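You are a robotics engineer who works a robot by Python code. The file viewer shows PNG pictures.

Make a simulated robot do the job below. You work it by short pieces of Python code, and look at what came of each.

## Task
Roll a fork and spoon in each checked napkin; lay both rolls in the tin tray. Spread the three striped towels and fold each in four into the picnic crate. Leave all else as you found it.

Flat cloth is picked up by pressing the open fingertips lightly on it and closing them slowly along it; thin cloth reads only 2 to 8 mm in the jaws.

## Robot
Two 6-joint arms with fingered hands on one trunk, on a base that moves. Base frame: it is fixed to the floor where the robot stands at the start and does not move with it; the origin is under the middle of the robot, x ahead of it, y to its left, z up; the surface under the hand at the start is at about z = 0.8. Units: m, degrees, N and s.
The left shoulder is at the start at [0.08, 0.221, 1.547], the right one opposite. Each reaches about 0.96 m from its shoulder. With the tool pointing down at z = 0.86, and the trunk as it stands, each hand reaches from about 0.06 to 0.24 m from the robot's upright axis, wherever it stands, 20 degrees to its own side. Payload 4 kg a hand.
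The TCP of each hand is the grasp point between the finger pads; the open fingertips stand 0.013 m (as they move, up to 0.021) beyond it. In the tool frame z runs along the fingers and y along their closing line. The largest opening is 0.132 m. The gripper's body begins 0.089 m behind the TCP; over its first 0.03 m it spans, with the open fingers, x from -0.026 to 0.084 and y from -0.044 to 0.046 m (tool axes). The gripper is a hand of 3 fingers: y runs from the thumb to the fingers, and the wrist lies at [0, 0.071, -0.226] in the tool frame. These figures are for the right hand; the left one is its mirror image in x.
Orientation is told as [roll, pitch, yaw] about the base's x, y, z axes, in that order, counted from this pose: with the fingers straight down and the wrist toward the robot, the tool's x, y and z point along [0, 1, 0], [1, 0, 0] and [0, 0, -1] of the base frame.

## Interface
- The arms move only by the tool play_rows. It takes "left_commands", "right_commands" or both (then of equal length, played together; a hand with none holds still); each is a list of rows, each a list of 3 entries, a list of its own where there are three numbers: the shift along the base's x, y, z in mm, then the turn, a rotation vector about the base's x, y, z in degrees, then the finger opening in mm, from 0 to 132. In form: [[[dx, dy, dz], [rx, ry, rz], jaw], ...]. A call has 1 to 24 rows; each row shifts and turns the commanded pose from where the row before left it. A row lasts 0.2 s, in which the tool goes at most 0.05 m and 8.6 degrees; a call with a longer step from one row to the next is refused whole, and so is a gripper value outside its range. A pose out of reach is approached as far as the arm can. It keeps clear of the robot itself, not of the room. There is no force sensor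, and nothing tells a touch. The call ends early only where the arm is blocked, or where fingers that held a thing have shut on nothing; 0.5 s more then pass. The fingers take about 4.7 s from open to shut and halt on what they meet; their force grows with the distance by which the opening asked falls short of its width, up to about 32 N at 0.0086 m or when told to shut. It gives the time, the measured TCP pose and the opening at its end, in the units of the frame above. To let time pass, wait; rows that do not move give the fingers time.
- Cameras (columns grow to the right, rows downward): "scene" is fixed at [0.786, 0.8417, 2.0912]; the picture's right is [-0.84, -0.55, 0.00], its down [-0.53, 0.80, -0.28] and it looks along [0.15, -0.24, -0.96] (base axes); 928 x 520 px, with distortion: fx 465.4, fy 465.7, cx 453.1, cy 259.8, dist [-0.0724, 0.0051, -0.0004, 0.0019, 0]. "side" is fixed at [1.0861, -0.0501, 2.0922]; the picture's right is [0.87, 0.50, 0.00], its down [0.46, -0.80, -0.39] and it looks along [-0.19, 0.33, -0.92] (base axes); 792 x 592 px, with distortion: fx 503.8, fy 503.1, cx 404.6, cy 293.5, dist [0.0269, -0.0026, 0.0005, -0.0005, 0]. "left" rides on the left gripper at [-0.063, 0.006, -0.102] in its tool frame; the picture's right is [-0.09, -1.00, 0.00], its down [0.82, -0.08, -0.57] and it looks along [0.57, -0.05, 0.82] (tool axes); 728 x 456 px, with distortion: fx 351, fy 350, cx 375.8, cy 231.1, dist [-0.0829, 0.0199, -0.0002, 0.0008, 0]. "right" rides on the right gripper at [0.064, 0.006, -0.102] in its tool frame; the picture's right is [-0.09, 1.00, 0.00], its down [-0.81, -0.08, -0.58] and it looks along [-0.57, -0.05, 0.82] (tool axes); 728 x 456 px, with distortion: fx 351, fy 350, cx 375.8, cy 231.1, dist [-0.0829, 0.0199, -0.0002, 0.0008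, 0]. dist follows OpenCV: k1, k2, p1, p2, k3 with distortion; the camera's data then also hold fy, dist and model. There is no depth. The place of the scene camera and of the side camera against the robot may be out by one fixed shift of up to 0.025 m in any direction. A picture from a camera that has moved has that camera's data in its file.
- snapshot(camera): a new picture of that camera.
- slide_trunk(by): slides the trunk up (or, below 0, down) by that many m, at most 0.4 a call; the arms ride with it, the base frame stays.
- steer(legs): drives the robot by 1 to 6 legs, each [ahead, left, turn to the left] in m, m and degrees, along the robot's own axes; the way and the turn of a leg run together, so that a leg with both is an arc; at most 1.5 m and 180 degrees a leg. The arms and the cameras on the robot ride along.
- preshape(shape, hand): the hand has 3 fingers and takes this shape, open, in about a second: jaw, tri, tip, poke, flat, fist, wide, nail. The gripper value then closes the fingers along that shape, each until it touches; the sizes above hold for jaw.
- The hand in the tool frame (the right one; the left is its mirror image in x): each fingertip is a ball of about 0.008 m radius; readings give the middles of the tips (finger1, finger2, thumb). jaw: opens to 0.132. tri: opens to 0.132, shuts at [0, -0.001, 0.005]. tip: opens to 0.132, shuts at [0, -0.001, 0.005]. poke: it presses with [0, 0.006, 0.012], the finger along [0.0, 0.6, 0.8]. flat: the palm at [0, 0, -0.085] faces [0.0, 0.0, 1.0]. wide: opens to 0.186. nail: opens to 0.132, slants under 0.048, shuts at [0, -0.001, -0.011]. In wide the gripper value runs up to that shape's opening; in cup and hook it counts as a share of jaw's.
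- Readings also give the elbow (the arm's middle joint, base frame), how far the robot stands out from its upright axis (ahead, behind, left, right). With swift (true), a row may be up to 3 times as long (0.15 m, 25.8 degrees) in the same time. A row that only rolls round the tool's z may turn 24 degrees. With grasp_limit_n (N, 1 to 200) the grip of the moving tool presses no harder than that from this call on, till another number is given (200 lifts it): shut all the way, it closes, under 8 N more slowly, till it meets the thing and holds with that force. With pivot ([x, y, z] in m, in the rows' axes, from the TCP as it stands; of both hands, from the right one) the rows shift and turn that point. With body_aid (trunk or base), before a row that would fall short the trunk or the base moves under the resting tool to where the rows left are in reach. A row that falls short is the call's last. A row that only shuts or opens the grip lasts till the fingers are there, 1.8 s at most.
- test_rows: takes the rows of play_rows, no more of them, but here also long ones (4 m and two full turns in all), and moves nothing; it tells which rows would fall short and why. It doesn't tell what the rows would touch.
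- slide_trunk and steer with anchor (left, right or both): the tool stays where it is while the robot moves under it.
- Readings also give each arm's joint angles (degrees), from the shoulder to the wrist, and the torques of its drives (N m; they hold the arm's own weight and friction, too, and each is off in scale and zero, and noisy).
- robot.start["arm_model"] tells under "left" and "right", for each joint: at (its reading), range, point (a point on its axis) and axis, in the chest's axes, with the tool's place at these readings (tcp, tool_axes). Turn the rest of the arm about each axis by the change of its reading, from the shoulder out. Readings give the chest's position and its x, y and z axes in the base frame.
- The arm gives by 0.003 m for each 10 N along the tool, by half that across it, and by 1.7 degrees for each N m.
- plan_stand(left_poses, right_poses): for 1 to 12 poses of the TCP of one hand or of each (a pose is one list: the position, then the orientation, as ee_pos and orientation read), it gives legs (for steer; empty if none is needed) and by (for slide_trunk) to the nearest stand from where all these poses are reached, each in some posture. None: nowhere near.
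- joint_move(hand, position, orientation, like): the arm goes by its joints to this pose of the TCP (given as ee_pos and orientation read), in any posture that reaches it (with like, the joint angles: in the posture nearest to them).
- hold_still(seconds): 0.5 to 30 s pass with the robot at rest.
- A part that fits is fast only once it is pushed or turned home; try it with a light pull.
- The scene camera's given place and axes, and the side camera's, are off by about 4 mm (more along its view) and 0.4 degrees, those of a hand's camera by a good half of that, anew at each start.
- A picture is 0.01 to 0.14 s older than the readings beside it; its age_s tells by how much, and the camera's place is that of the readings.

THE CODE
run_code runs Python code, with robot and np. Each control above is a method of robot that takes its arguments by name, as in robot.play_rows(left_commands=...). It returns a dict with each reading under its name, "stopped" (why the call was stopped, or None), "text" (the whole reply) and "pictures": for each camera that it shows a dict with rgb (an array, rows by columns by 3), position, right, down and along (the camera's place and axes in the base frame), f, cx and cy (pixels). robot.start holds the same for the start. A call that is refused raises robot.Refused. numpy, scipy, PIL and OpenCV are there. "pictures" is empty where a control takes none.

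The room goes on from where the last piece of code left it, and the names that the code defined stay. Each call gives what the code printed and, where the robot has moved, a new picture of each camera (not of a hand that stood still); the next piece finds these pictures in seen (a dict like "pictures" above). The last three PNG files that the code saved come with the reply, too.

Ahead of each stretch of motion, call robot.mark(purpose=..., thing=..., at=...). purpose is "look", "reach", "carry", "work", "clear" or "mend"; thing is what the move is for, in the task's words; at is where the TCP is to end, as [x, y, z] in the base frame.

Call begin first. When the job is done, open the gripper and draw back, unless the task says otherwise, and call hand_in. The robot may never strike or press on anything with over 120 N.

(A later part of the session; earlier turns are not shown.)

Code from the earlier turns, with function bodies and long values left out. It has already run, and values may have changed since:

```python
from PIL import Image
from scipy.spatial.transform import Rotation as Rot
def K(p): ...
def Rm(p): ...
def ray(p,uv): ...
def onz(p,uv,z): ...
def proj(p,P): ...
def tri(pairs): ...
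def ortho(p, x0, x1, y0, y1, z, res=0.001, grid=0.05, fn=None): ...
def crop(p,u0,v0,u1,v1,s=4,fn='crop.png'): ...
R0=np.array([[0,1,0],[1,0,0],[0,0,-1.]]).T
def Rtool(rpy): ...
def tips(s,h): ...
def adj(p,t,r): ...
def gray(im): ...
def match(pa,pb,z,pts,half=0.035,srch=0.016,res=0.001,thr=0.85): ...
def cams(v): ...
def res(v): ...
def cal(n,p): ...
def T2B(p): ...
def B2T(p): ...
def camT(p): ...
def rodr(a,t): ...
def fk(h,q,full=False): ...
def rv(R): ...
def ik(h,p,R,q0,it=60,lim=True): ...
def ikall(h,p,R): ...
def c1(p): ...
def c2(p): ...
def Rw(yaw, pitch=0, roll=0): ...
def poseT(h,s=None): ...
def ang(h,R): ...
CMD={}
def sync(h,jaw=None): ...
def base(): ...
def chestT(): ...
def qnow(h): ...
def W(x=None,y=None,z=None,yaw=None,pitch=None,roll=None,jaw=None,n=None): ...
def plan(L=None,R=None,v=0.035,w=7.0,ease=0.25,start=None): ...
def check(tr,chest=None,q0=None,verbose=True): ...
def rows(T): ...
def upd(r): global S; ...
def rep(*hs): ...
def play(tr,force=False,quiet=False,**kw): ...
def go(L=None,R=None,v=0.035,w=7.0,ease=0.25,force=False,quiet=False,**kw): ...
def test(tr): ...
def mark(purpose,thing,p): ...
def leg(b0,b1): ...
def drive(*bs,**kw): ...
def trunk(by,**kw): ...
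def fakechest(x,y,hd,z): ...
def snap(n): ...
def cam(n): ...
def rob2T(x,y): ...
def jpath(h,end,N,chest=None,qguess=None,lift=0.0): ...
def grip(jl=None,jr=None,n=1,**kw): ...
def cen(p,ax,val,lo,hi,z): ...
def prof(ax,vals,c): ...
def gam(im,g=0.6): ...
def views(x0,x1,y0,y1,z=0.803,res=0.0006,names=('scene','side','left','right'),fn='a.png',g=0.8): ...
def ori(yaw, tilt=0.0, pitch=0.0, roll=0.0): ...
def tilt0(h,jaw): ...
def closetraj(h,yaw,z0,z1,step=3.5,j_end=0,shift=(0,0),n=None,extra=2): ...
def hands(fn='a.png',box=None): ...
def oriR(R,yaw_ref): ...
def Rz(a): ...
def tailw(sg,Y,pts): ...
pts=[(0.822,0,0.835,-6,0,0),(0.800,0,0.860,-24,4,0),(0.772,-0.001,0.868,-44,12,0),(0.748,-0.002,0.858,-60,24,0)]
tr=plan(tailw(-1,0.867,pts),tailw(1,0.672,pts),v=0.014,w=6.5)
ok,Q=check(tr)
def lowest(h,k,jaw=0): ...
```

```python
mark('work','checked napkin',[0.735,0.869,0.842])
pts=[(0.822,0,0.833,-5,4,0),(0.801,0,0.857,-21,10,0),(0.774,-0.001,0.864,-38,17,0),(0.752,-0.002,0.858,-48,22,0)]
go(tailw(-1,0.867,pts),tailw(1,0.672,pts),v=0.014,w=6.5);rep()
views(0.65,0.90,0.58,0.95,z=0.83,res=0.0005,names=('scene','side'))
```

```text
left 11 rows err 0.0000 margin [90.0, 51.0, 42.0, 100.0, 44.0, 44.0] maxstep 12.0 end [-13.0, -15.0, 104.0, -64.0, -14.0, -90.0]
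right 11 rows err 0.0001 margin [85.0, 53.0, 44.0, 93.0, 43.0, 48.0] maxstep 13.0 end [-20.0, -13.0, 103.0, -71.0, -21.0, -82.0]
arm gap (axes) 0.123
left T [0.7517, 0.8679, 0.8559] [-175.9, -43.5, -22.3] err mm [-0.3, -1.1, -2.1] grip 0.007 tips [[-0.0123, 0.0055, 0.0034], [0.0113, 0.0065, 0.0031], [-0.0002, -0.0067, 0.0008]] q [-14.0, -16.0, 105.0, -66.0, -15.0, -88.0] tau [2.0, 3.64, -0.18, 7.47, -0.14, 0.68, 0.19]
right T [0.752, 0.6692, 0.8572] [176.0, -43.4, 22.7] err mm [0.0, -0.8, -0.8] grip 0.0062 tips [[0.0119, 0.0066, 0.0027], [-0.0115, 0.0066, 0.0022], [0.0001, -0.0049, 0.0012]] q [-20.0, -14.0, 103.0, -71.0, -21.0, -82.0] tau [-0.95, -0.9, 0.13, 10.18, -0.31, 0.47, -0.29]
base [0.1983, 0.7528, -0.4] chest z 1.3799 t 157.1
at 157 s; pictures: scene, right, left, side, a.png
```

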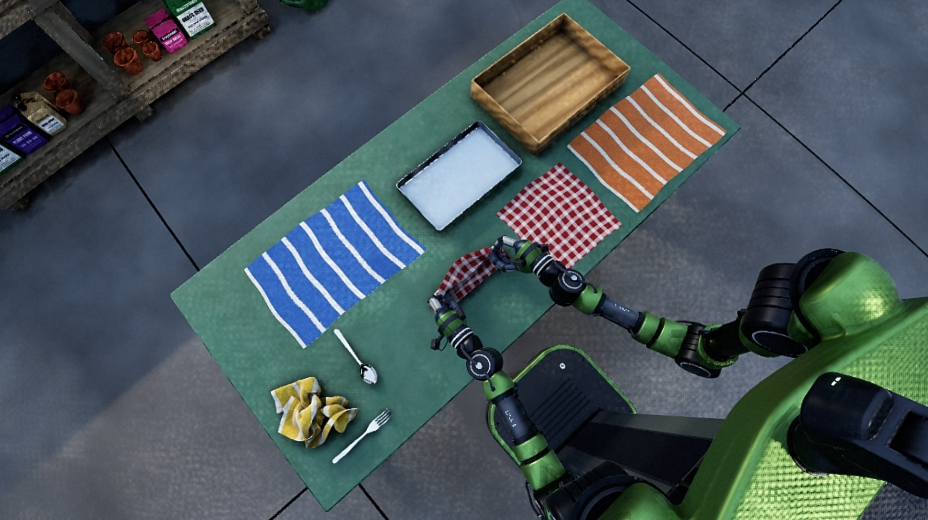

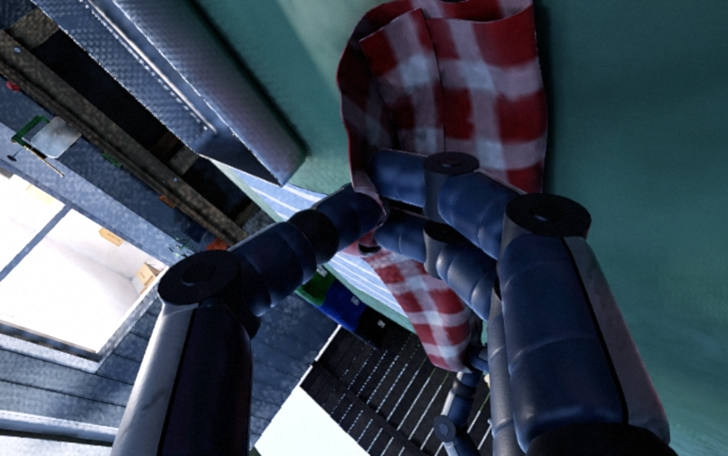

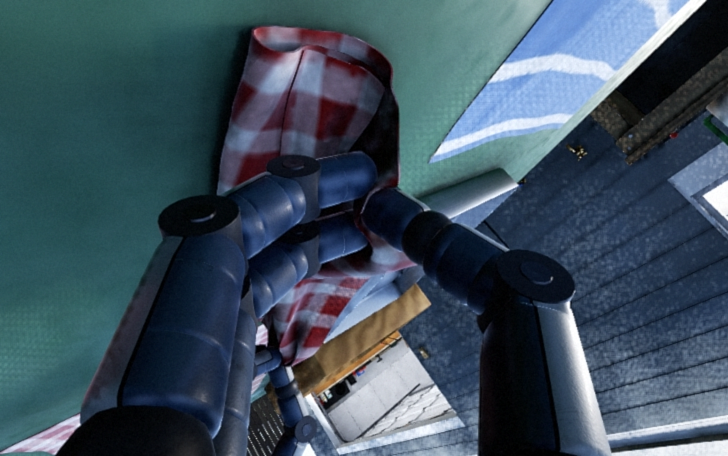

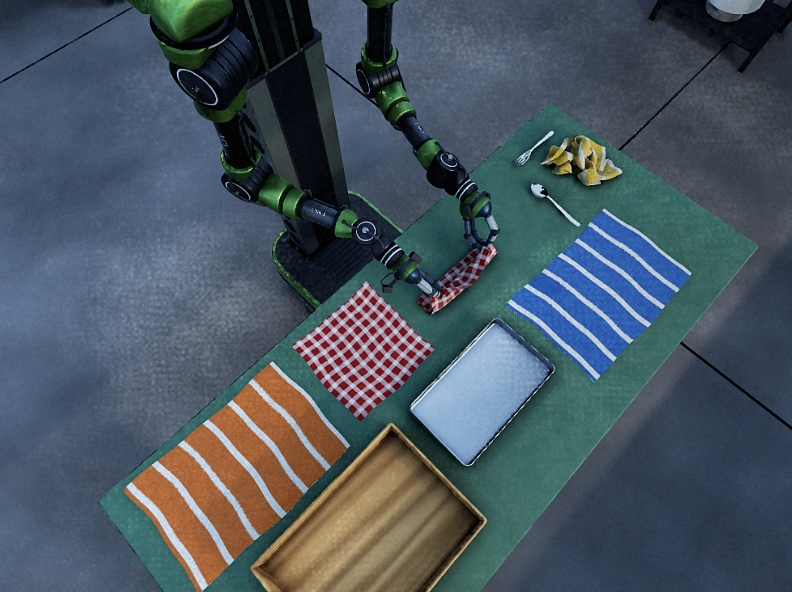

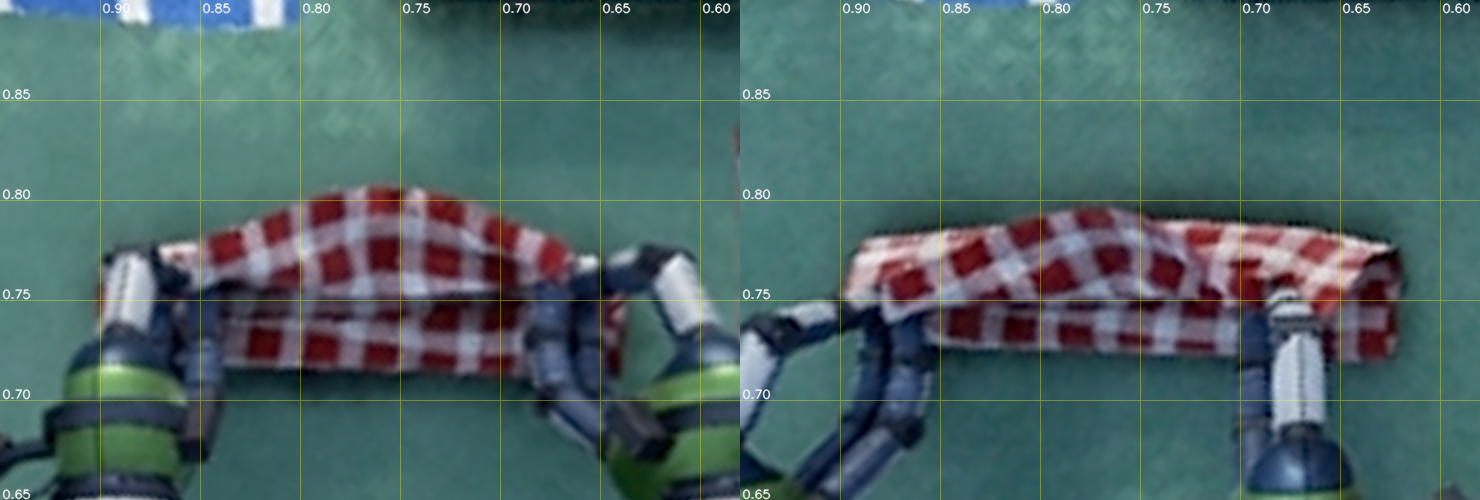

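```python
mark('mend','checked napkin',[0.795,0.775,0.84])
grip(None,16)
tr=plan(None,[W(0.738,0.658,0.872,**oriR(Rz(20)@Rw(146,-42),170),jaw=22,n=2),W(0.765,0.70,0.905,178,-8,6,jaw=32),W(0.797,0.772,0.89,180,28,0,jaw=42)],w=7.5)
play(tr);rep()
views(0.68,0.88,0.60,0.93,z=0.83,res=0.0005)
```

```text
right 14 rows err 0.0001 margin [84.0, 52.0, 35.0, 93.0, 29.0, 14.0] maxstep 14.0 end [-23.0, 41.0, 55.0, -5.0, -85.0, -157.0]
left T [0.7509, 0.8683, 0.8563] [-175.9, -43.5, -22.3] err mm [-1.1, -0.7, -1.7] grip 0.007 tips [[-0.0123, 0.0055, 0.0034], [0.0113, 0.0065, 0.0031], [-0.0002, -0.0067, 0.0008]] q [-14.0, -16.0, 105.0, -66.0, -15.0, -88.0] tau [2.14, 4.46, 0.16, 6.87, 0.06, 0.61, 0.22]
right T [0.7973, 0.7715, 0.8889] [180.1, 28.1, -0.1] err mm [0.3, -0.5, -1.1] grip 0.0398 tips [[0.012, 0.0274, 0.0064], [-0.0117, 0.0288, 0.0056], [-0.0002, -0.0294, 0.0034]] q [-23.0, 40.0, 57.0, -5.0, -86.0, -157.0] tau [0.14, 11.41, 1.22, 8.73, 0.07, 0.3, -0.35]
base [0.1983, 0.7528, -0.4] chest z 1.3799 t 161.8
at 162 s; pictures: scene, right, side, a.png
```

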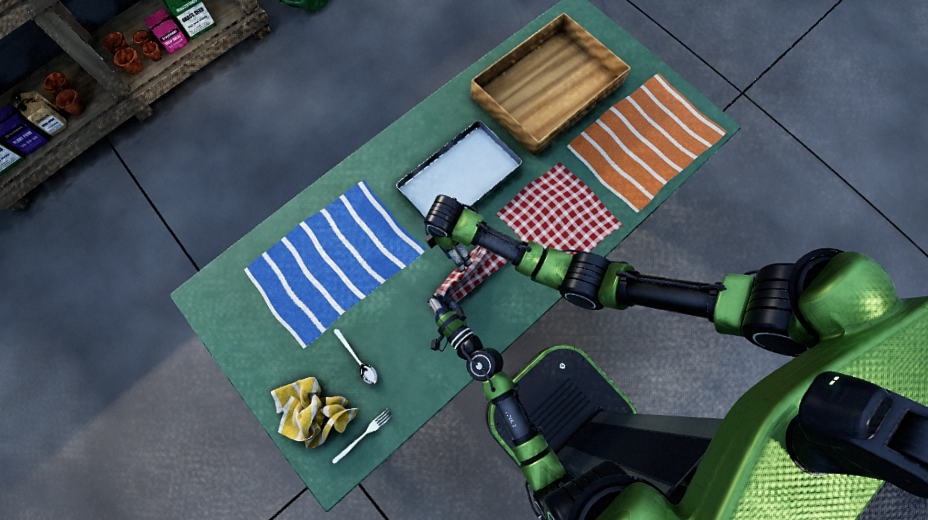

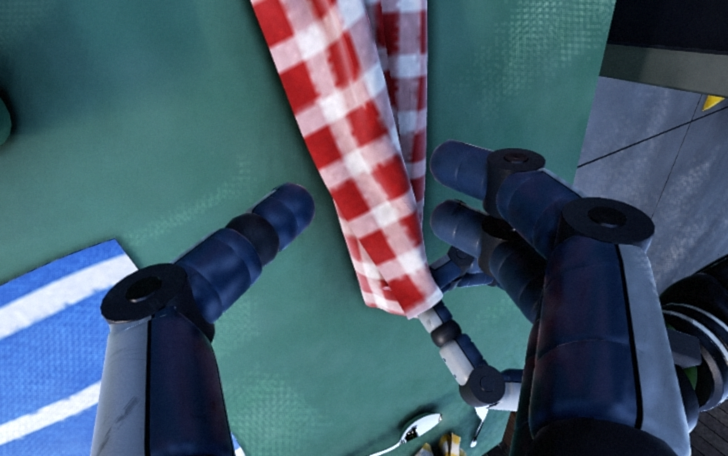

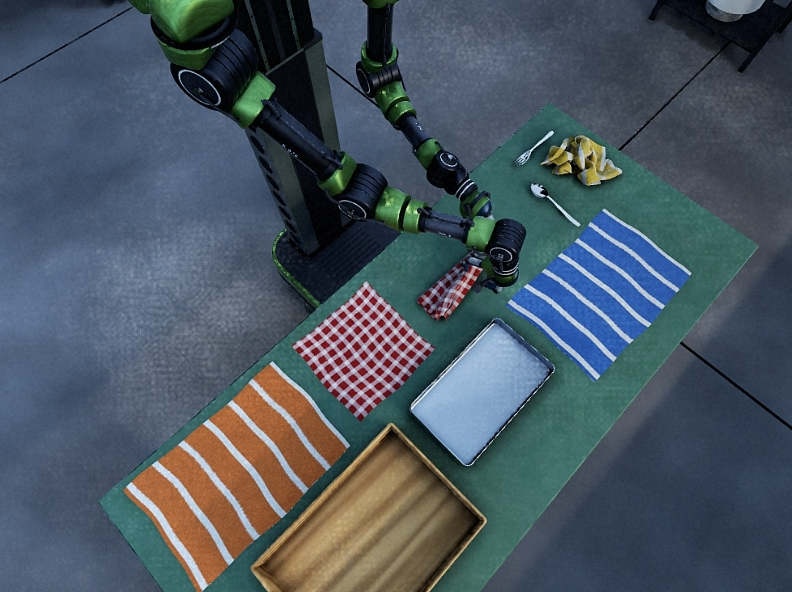

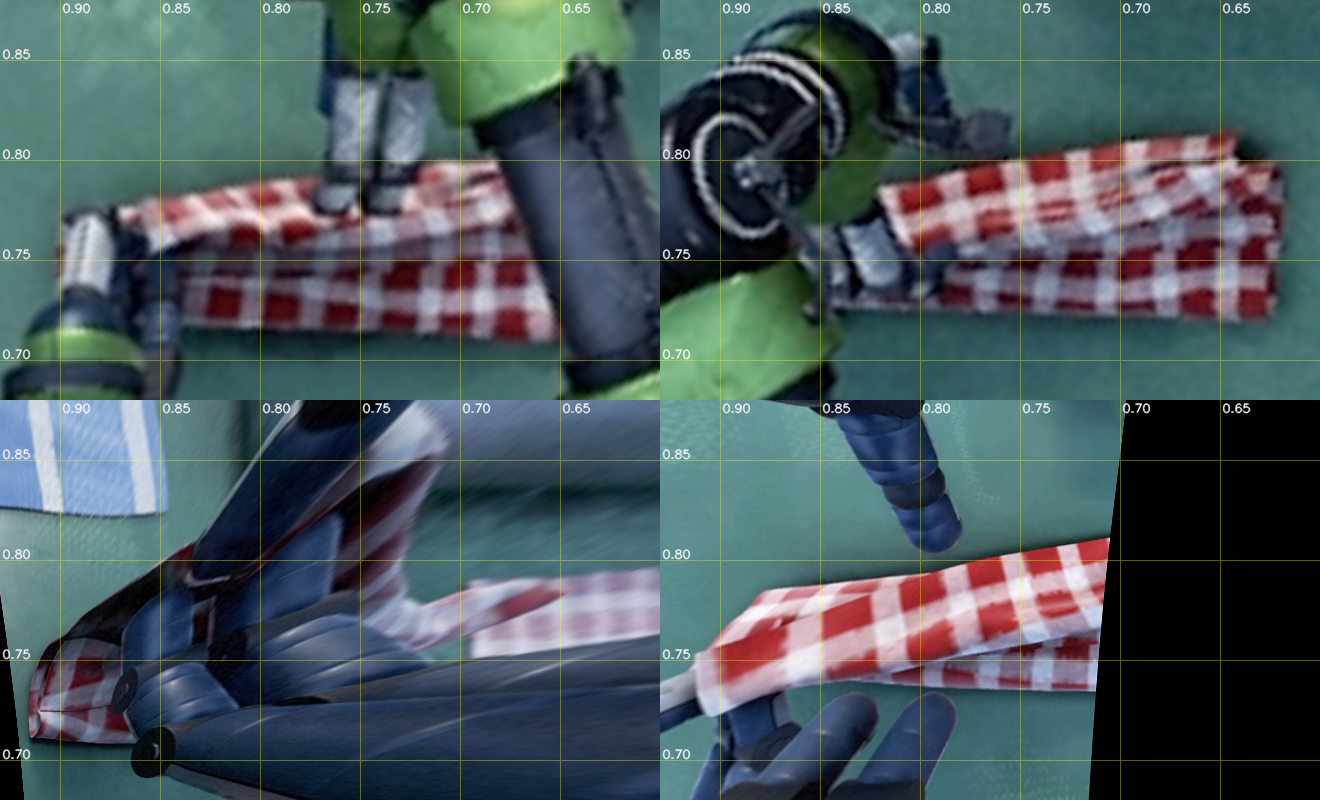

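```python
cr,b_,a_=snap('right'),snap('side'),snap('scene')
A=gam(crop(cr,230,0,470,330,3,None),0.7);B=crop(b_,405,245,495,335,11,None);Image.fromarray(np.hstack([A,B])).save('a.png')
ims=[ortho(p,0.73,0.84,0.62,0.86,z,0.0004,0.025) for z in(0.812,0.825) for p in(cr,b_)]
Image.fromarray(np.vstack([np.hstack(ims[:2]),np.hstack(ims[2:])])).save('b.png');print(cr['position'])
```

```text
[0.83999662 0.70792923 0.9813    ]
at 162 s; pictures: a.png, b.png
```

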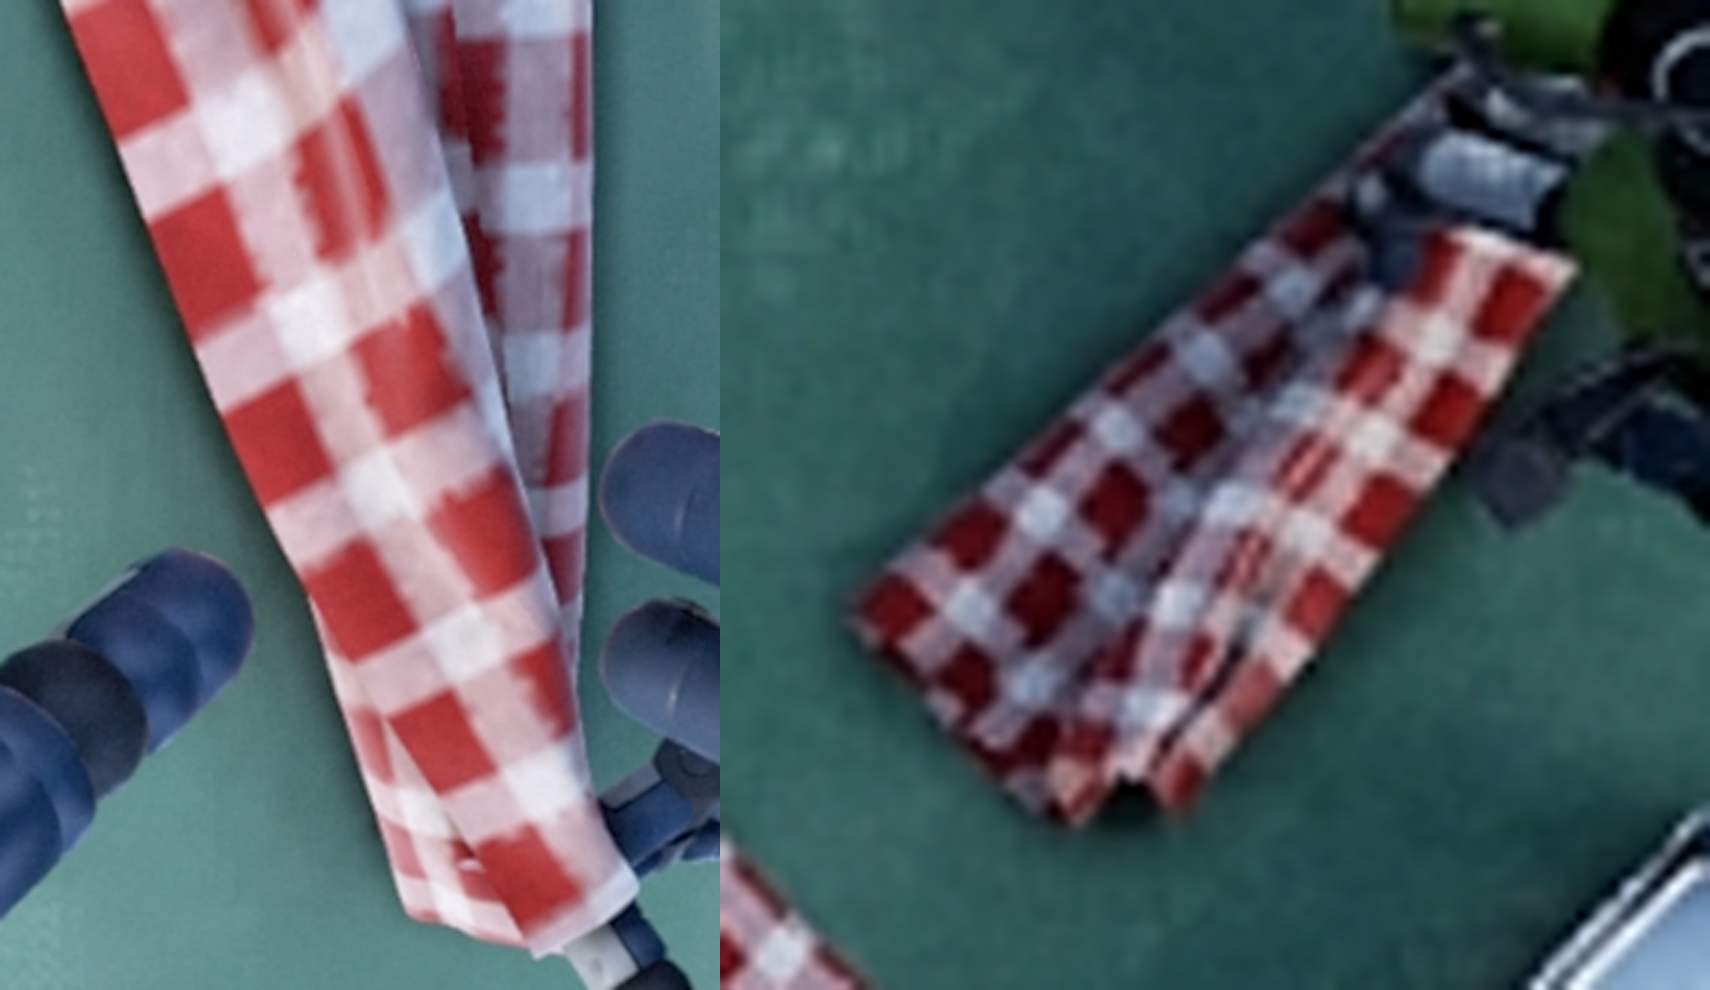

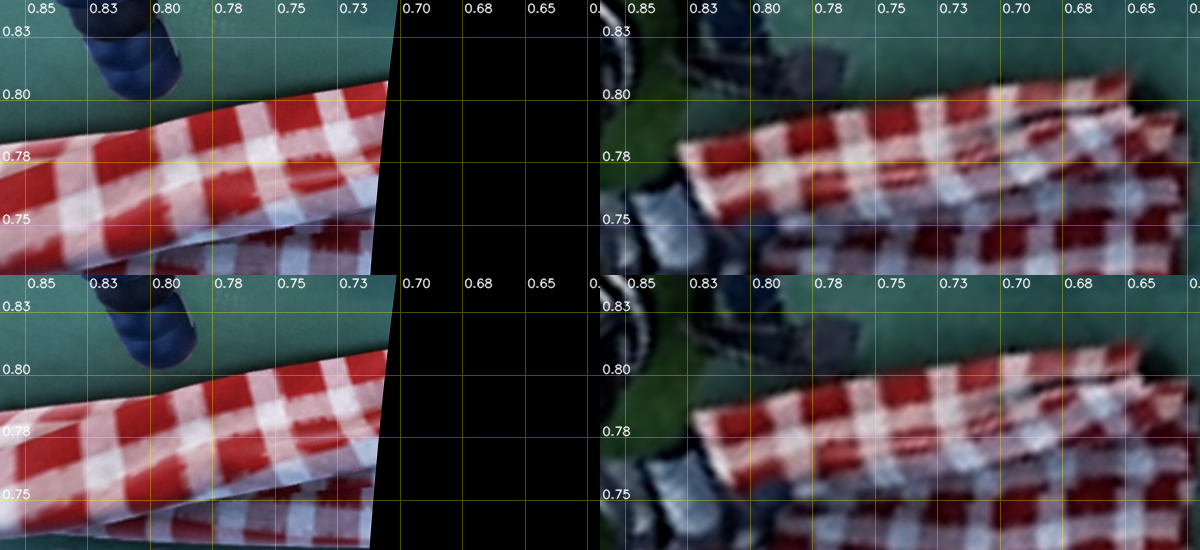

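```python
go(None,[W(0.782,0.766,0.868,jaw=70,n=5),W(0.778,0.765,0.8345,n=3),W(0.749,z=0.8345,n=3),W(0.743,z=0.858,n=3)],ease=0.1);rep('right')
```

```text
right 15 rows err 0.0001 margin [82.0, 83.0, 51.0, 159.0, 27.0, 15.0] maxstep 4.0 end [-25.0, 30.0, 68.0, -5.0, -88.0, -156.0]
right T [0.7427, 0.7648, 0.8569] [180.1, 28.0, -0.1] err mm [-0.3, -0.2, -1.1] grip 0.0706 tips [[0.0126, 0.043, 0.006], [-0.0126, 0.0425, 0.0058], [-0.0002, -0.044, 0.0041]] q [-25.0, 30.0, 70.0, -5.0, -88.0, -156.0] tau [-0.95, 9.86, 1.5, 9.77, 0.03, 0.15, -0.37]
base [0.1983, 0.7528, -0.4] chest z 1.3799 t 165.3
at 165 s; pictures: scene, right, side
```

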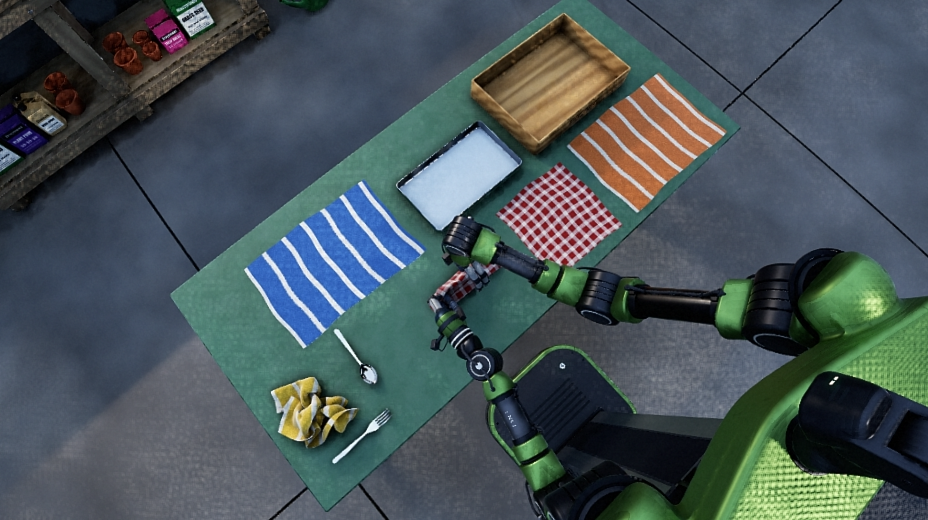

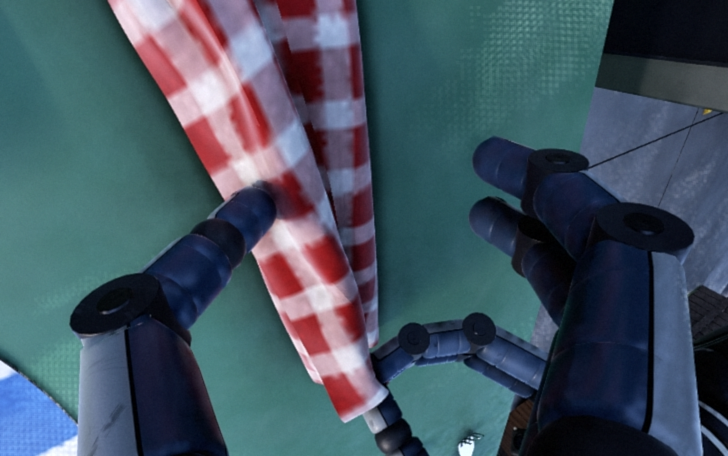

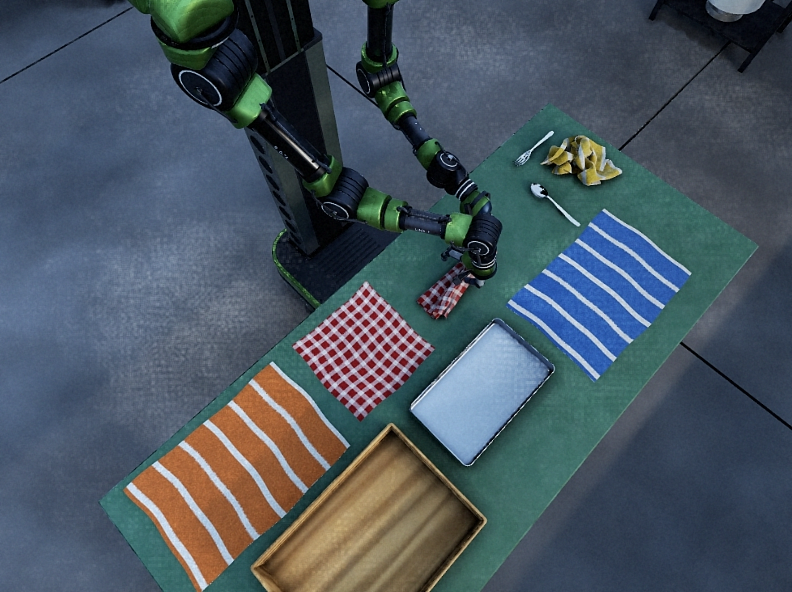

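```python
cr0=cr;cr=snap('right')
Image.fromarray(gam(crop(cr,100,0,420,440,2.5,None),0.7)).save('a.png')
ims=[ortho(p,0.73,0.84,0.66,0.92,z,0.0004,0.02) for z in(0.810,0.825,0.84) for p in(cr0,cr)]
Image.fromarray(np.vstack([np.hstack(ims[i:i+2]) for i in(0,2,4)])).save('b.png');print(cr['position'])
```

```text
[0.7853677  0.70084897 0.9495    ]
at 165 s; pictures: a.png, b.png
```

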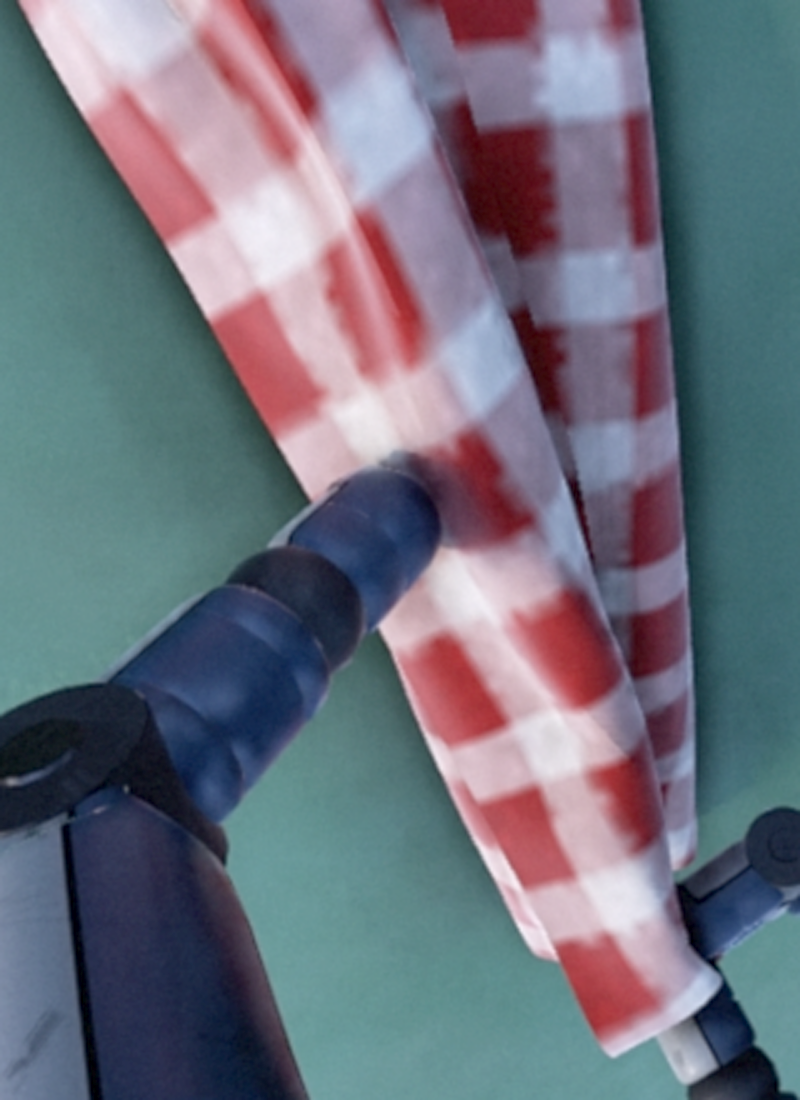

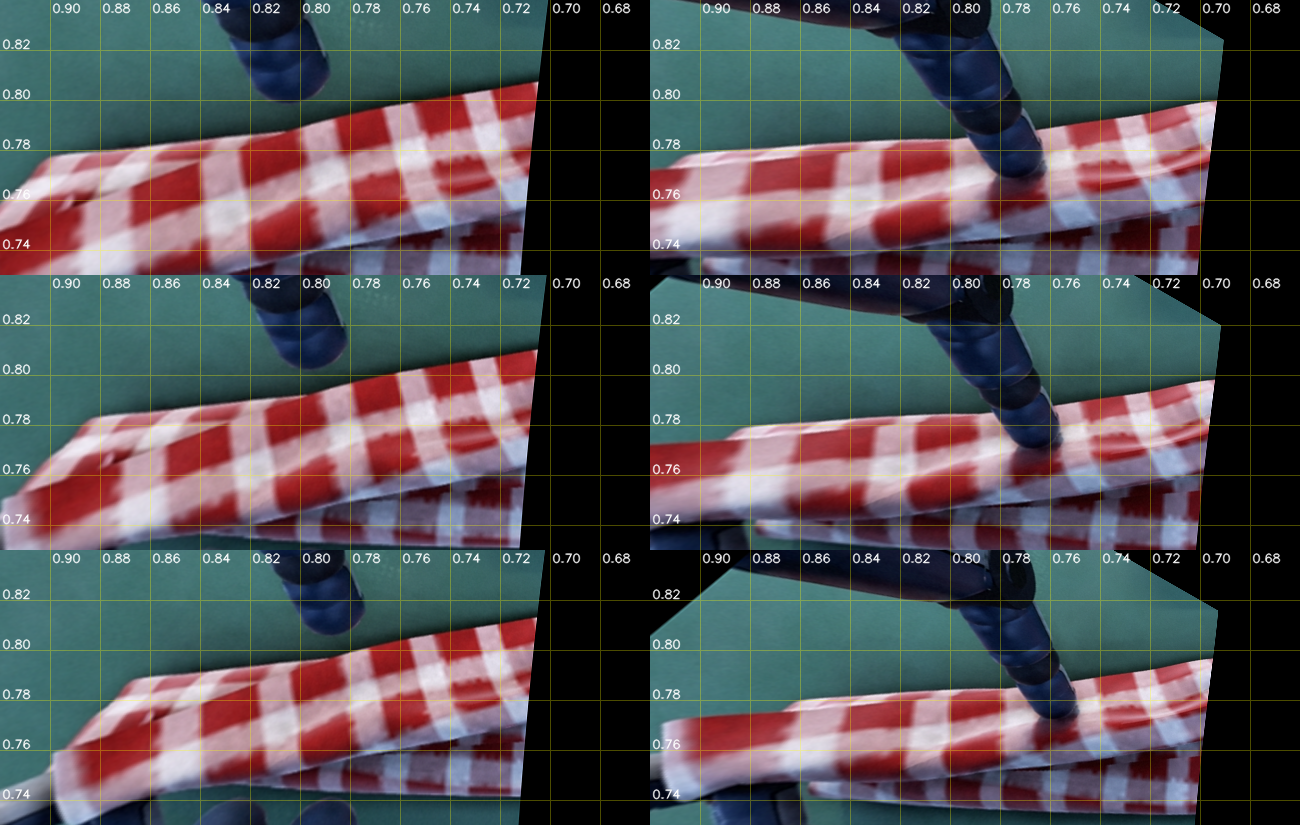

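```python
go([W(n=2),W(0.768,0.869,0.868,n=3),W(n=2.5)],[W(0.765,0.77,0.872,jaw=64,n=2),W(0.785,0.80,0.868,jaw=58,n=3),W(0.7845,0.80,0.8325,n=2.5)],ease=0.1);rep()
cr=snap('right');Image.fromarray(gam(crop(cr,150,60,470,440,2.5,None),0.7)).save('a.png')
```

```text
left 8 rows err 0.0000 margin [94.0, 51.0, 43.0, 100.0, 100.0, 74.0] maxstep 4.0 end [-12.0, -13.0, 104.0, -56.0, -15.0, -98.0]
right 8 rows err 0.0001 margin [81.0, 82.0, 41.0, 159.0, 27.0, 16.0] maxstep 5.0 end [-26.0, 42.0, 43.0, -5.0, -75.0, -153.0]
arm gap (axes) 0.071
left T [0.7672, 0.8683, 0.8658] [-175.9, -43.5, -22.3] err mm [-0.8, -0.7, -2.2] grip 0.007 tips [[-0.0123, 0.0055, 0.0034], [0.0113, 0.0065, 0.0031], [-0.0002, -0.0067, 0.0008]] q [-13.0, -14.0, 105.0, -59.0, -16.0, -96.0] tau [1.48, 3.74, 0.23, 7.55, -0.1, 0.68, 0.25]
right T [0.7843, 0.7995, 0.832] [180.2, 28.1, -0.2] err mm [-0.2, -0.5, -0.5] grip 0.0581 tips [[0.0127, 0.0375, 0.0052], [-0.0117, 0.0371, 0.0052], [0.0, -0.038, 0.0036]] q [-26.0, 41.0, 46.0, -5.0, -76.0, -154.0] tau [-1.65, 10.82, 0.85, 9.37, -0.12, 0.34, -0.39]
base [0.1983, 0.7528, -0.4] chest z 1.3799 t 167.6
at 168 s; pictures: scene, right, left, side, a.png
```

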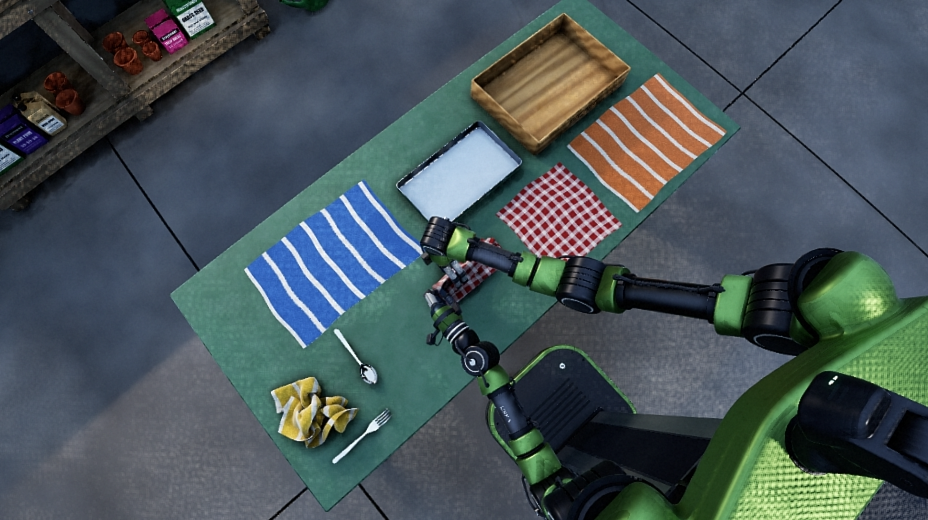

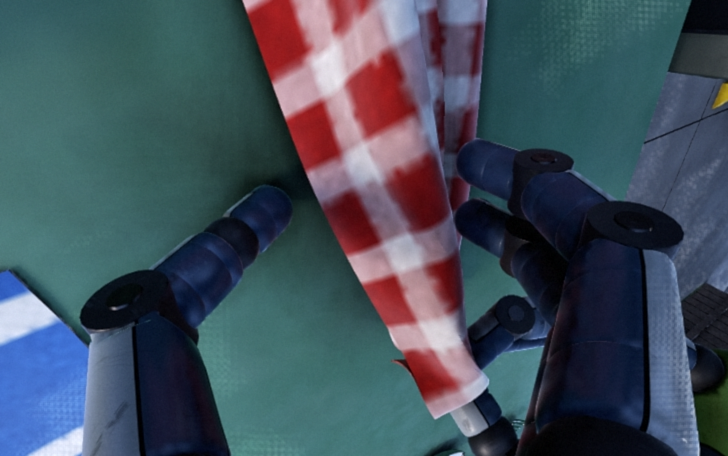

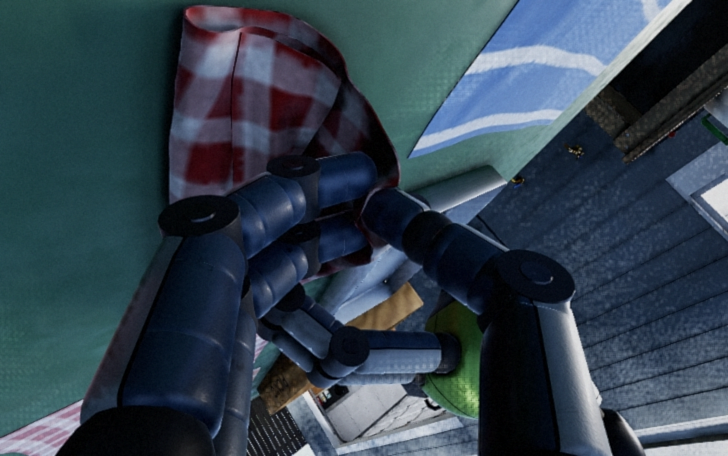

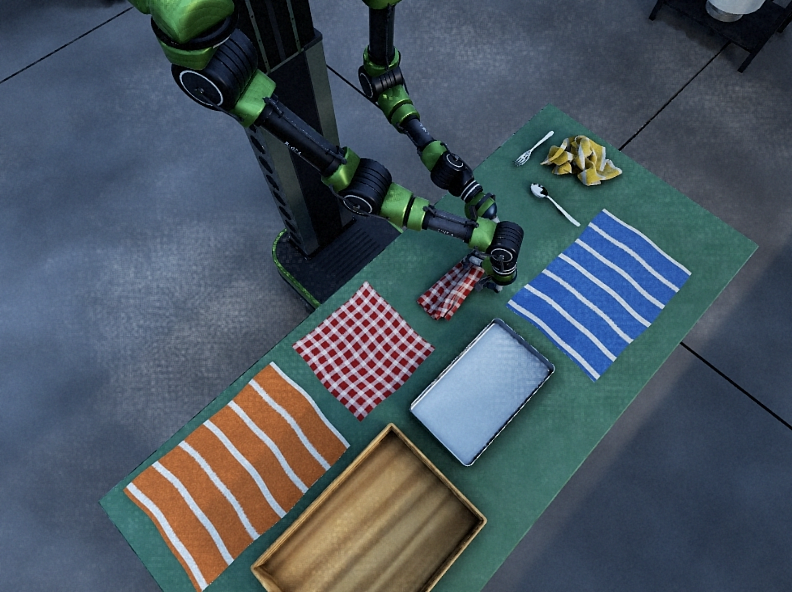

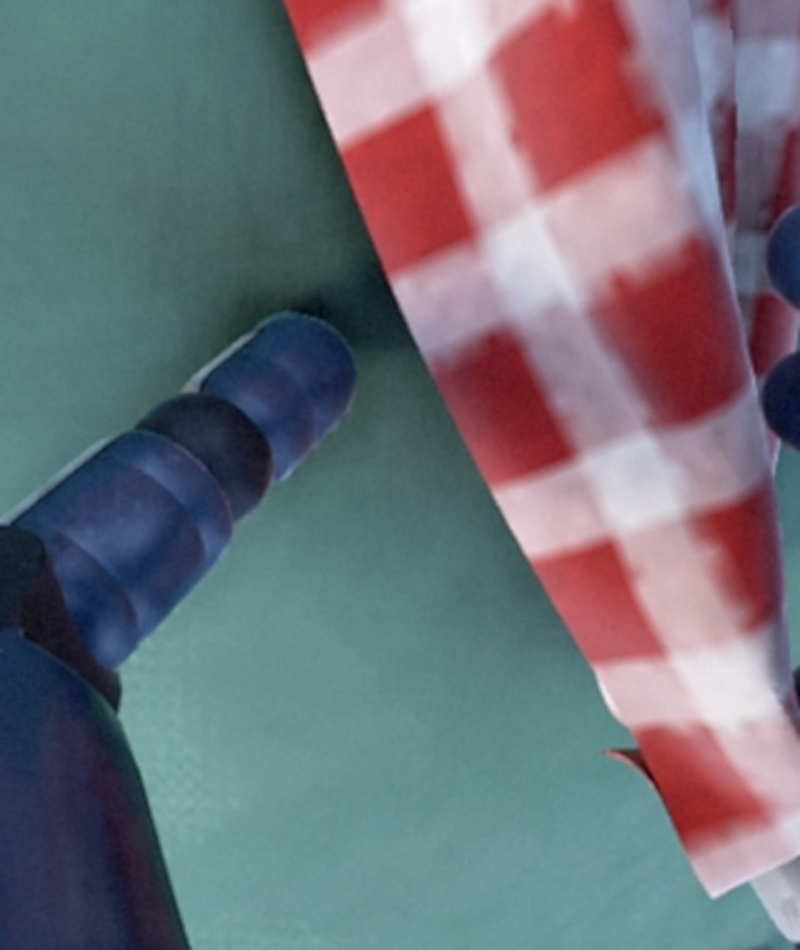

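```python
go(None,[W(0.757,z=0.8325,n=3),W(0.754,z=0.850,n=2.5)],ease=0.1,quiet=True);rep('right')
```

```text
right T [0.7536, 0.7997, 0.8488] [180.1, 28.0, -0.1] err mm [-0.4, -0.3, -1.2] grip 0.0581 tips [[0.0127, 0.0375, 0.0052], [-0.0117, 0.0371, 0.0052], [0.0, -0.038, 0.0036]] q [-28.0, 34.0, 61.0, -6.0, -84.0, -153.0] tau [-0.81, 9.83, 0.86, 9.14, -0.05, 0.33, -0.42]
base [0.1983, 0.7528, -0.4] chest z 1.3799 t 169.3
at 169 s; pictures: scene, right, side
```

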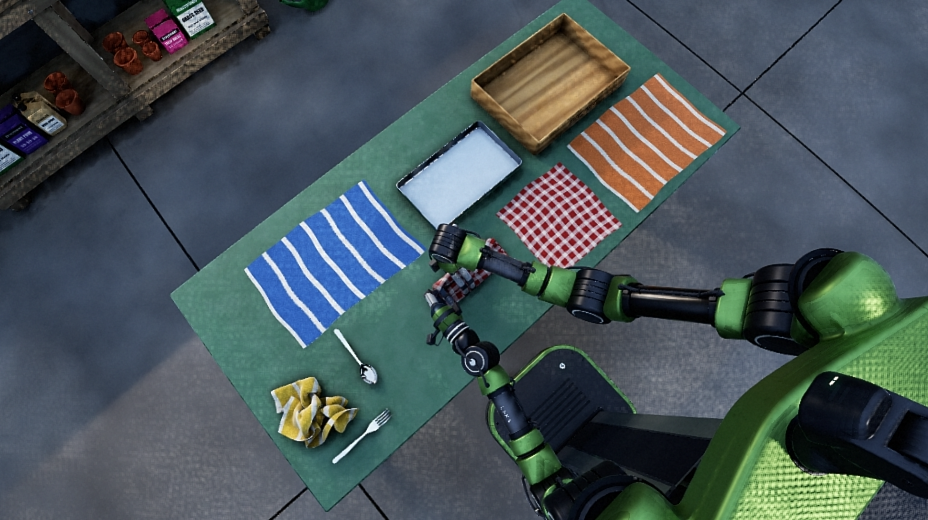

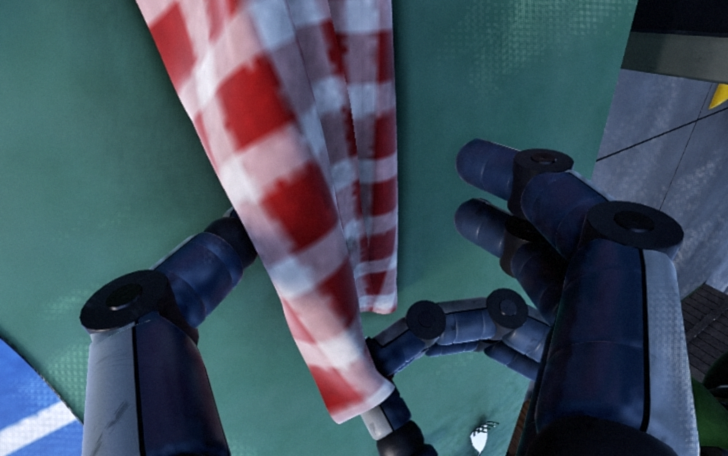

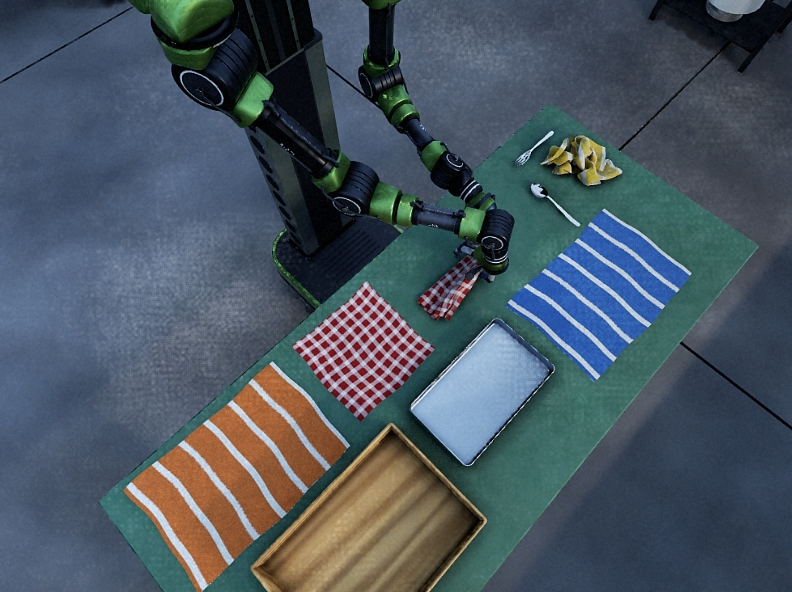

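```python
go(None,[W(0.748,0.797,0.864,jaw=50,n=2.5),W(0.753,0.775,0.863,jaw=38,n=3),W(0.758,0.735,0.858,jaw=28,n=4)],ease=0.1,quiet=True);rep('right')
```

```text
right T [0.7577, 0.7336, 0.8573] [180.1, 28.1, -0.1] err mm [-0.3, -1.4, -0.7] grip 0.0285 tips [[0.0119, 0.0221, 0.005], [-0.0129, 0.0217, 0.0042], [-0.0005, -0.0231, 0.0042]] q [-21.0, 30.0, 69.0, -4.0, -88.0, -159.0] tau [-1.18, 8.62, 0.05, 9.28, -0.09, 0.13, -0.4]
base [0.1983, 0.7528, -0.4] chest z 1.3799 t 171.7
at 172 s; pictures: scene, right, side
```

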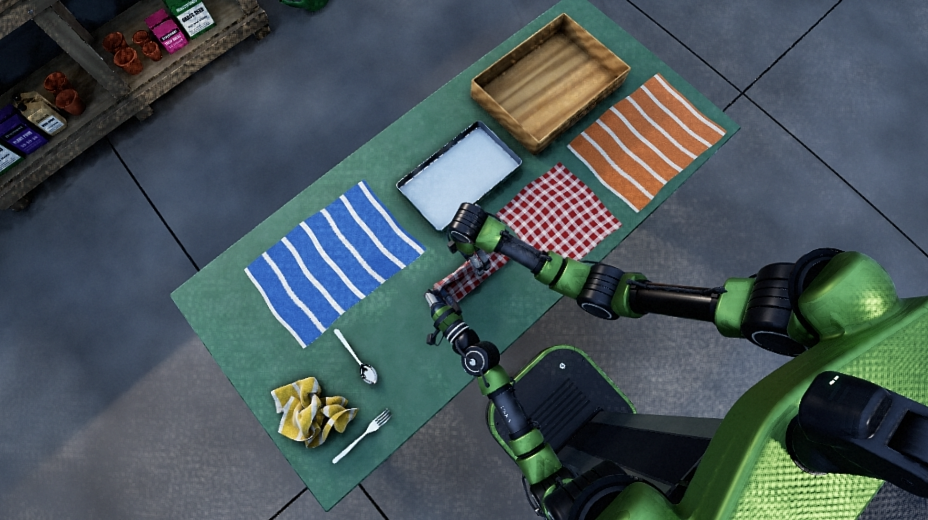

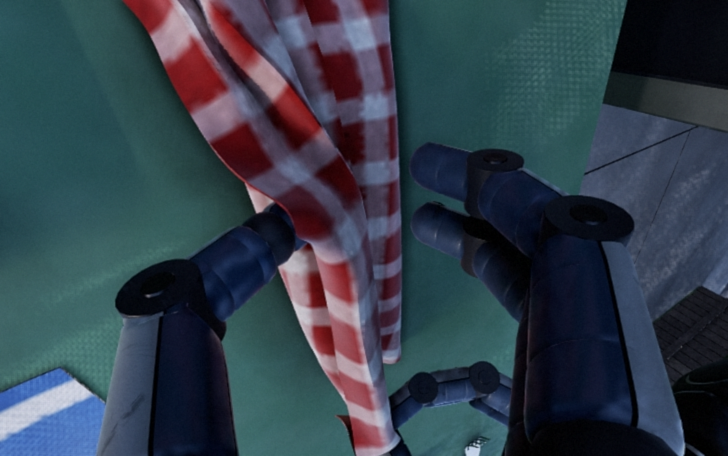

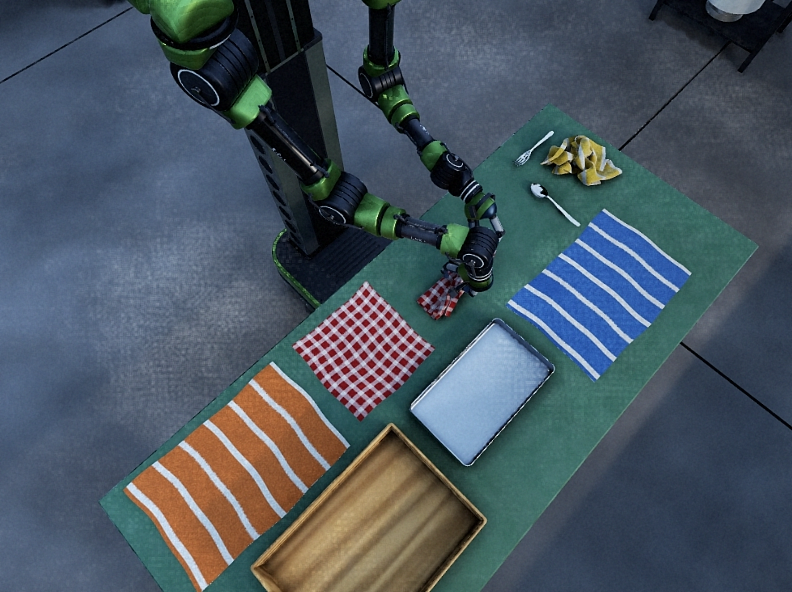

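```python
import inspect
rep()
views(0.6,0.95,0.55,1.0,0.82,0.0006,('scene','side'))
hands('h.png')
print(CMD)
```

```text
left T [0.767, 0.8679, 0.8659] [-175.9, -43.5, -22.3] err mm [-1.0, -1.1, -2.1] grip 0.007 tips [[-0.0123, 0.0055, 0.0034], [0.0113, 0.0065, 0.0031], [-0.0002, -0.0067, 0.0008]] q [-13.0, -14.0, 105.0, -59.0, -16.0, -96.0] tau [1.97, 4.63, 0.03, 7.19, -0.19, 0.67, 0.2]
right T [0.7577, 0.7336, 0.8573] [180.1, 28.1, -0.1] err mm [-0.3, -1.4, -0.7] grip 0.0285 tips [[0.0119, 0.0221, 0.005], [-0.0129, 0.0217, 0.0042], [-0.0005, -0.0231, 0.0042]] q [-21.0, 30.0, 69.0, -4.0, -88.0, -159.0] tau [-1.18, 8.62, 0.05, 9.28, -0.09, 0.13, -0.4]
base [0.1983, 0.7528, -0.4] chest z 1.3799 t 171.7
{'left': array([   0.768     ,    0.869     ,    0.868     , -176.12390348,
        -43.55352286,  -22.58939956,    0.        ]), 'right': array([  0.758,   0.735,   0.858, 180.   ,  28.   ,   0.   ,  28.   ])}
at 172 s; pictures: a.png, h.png
```

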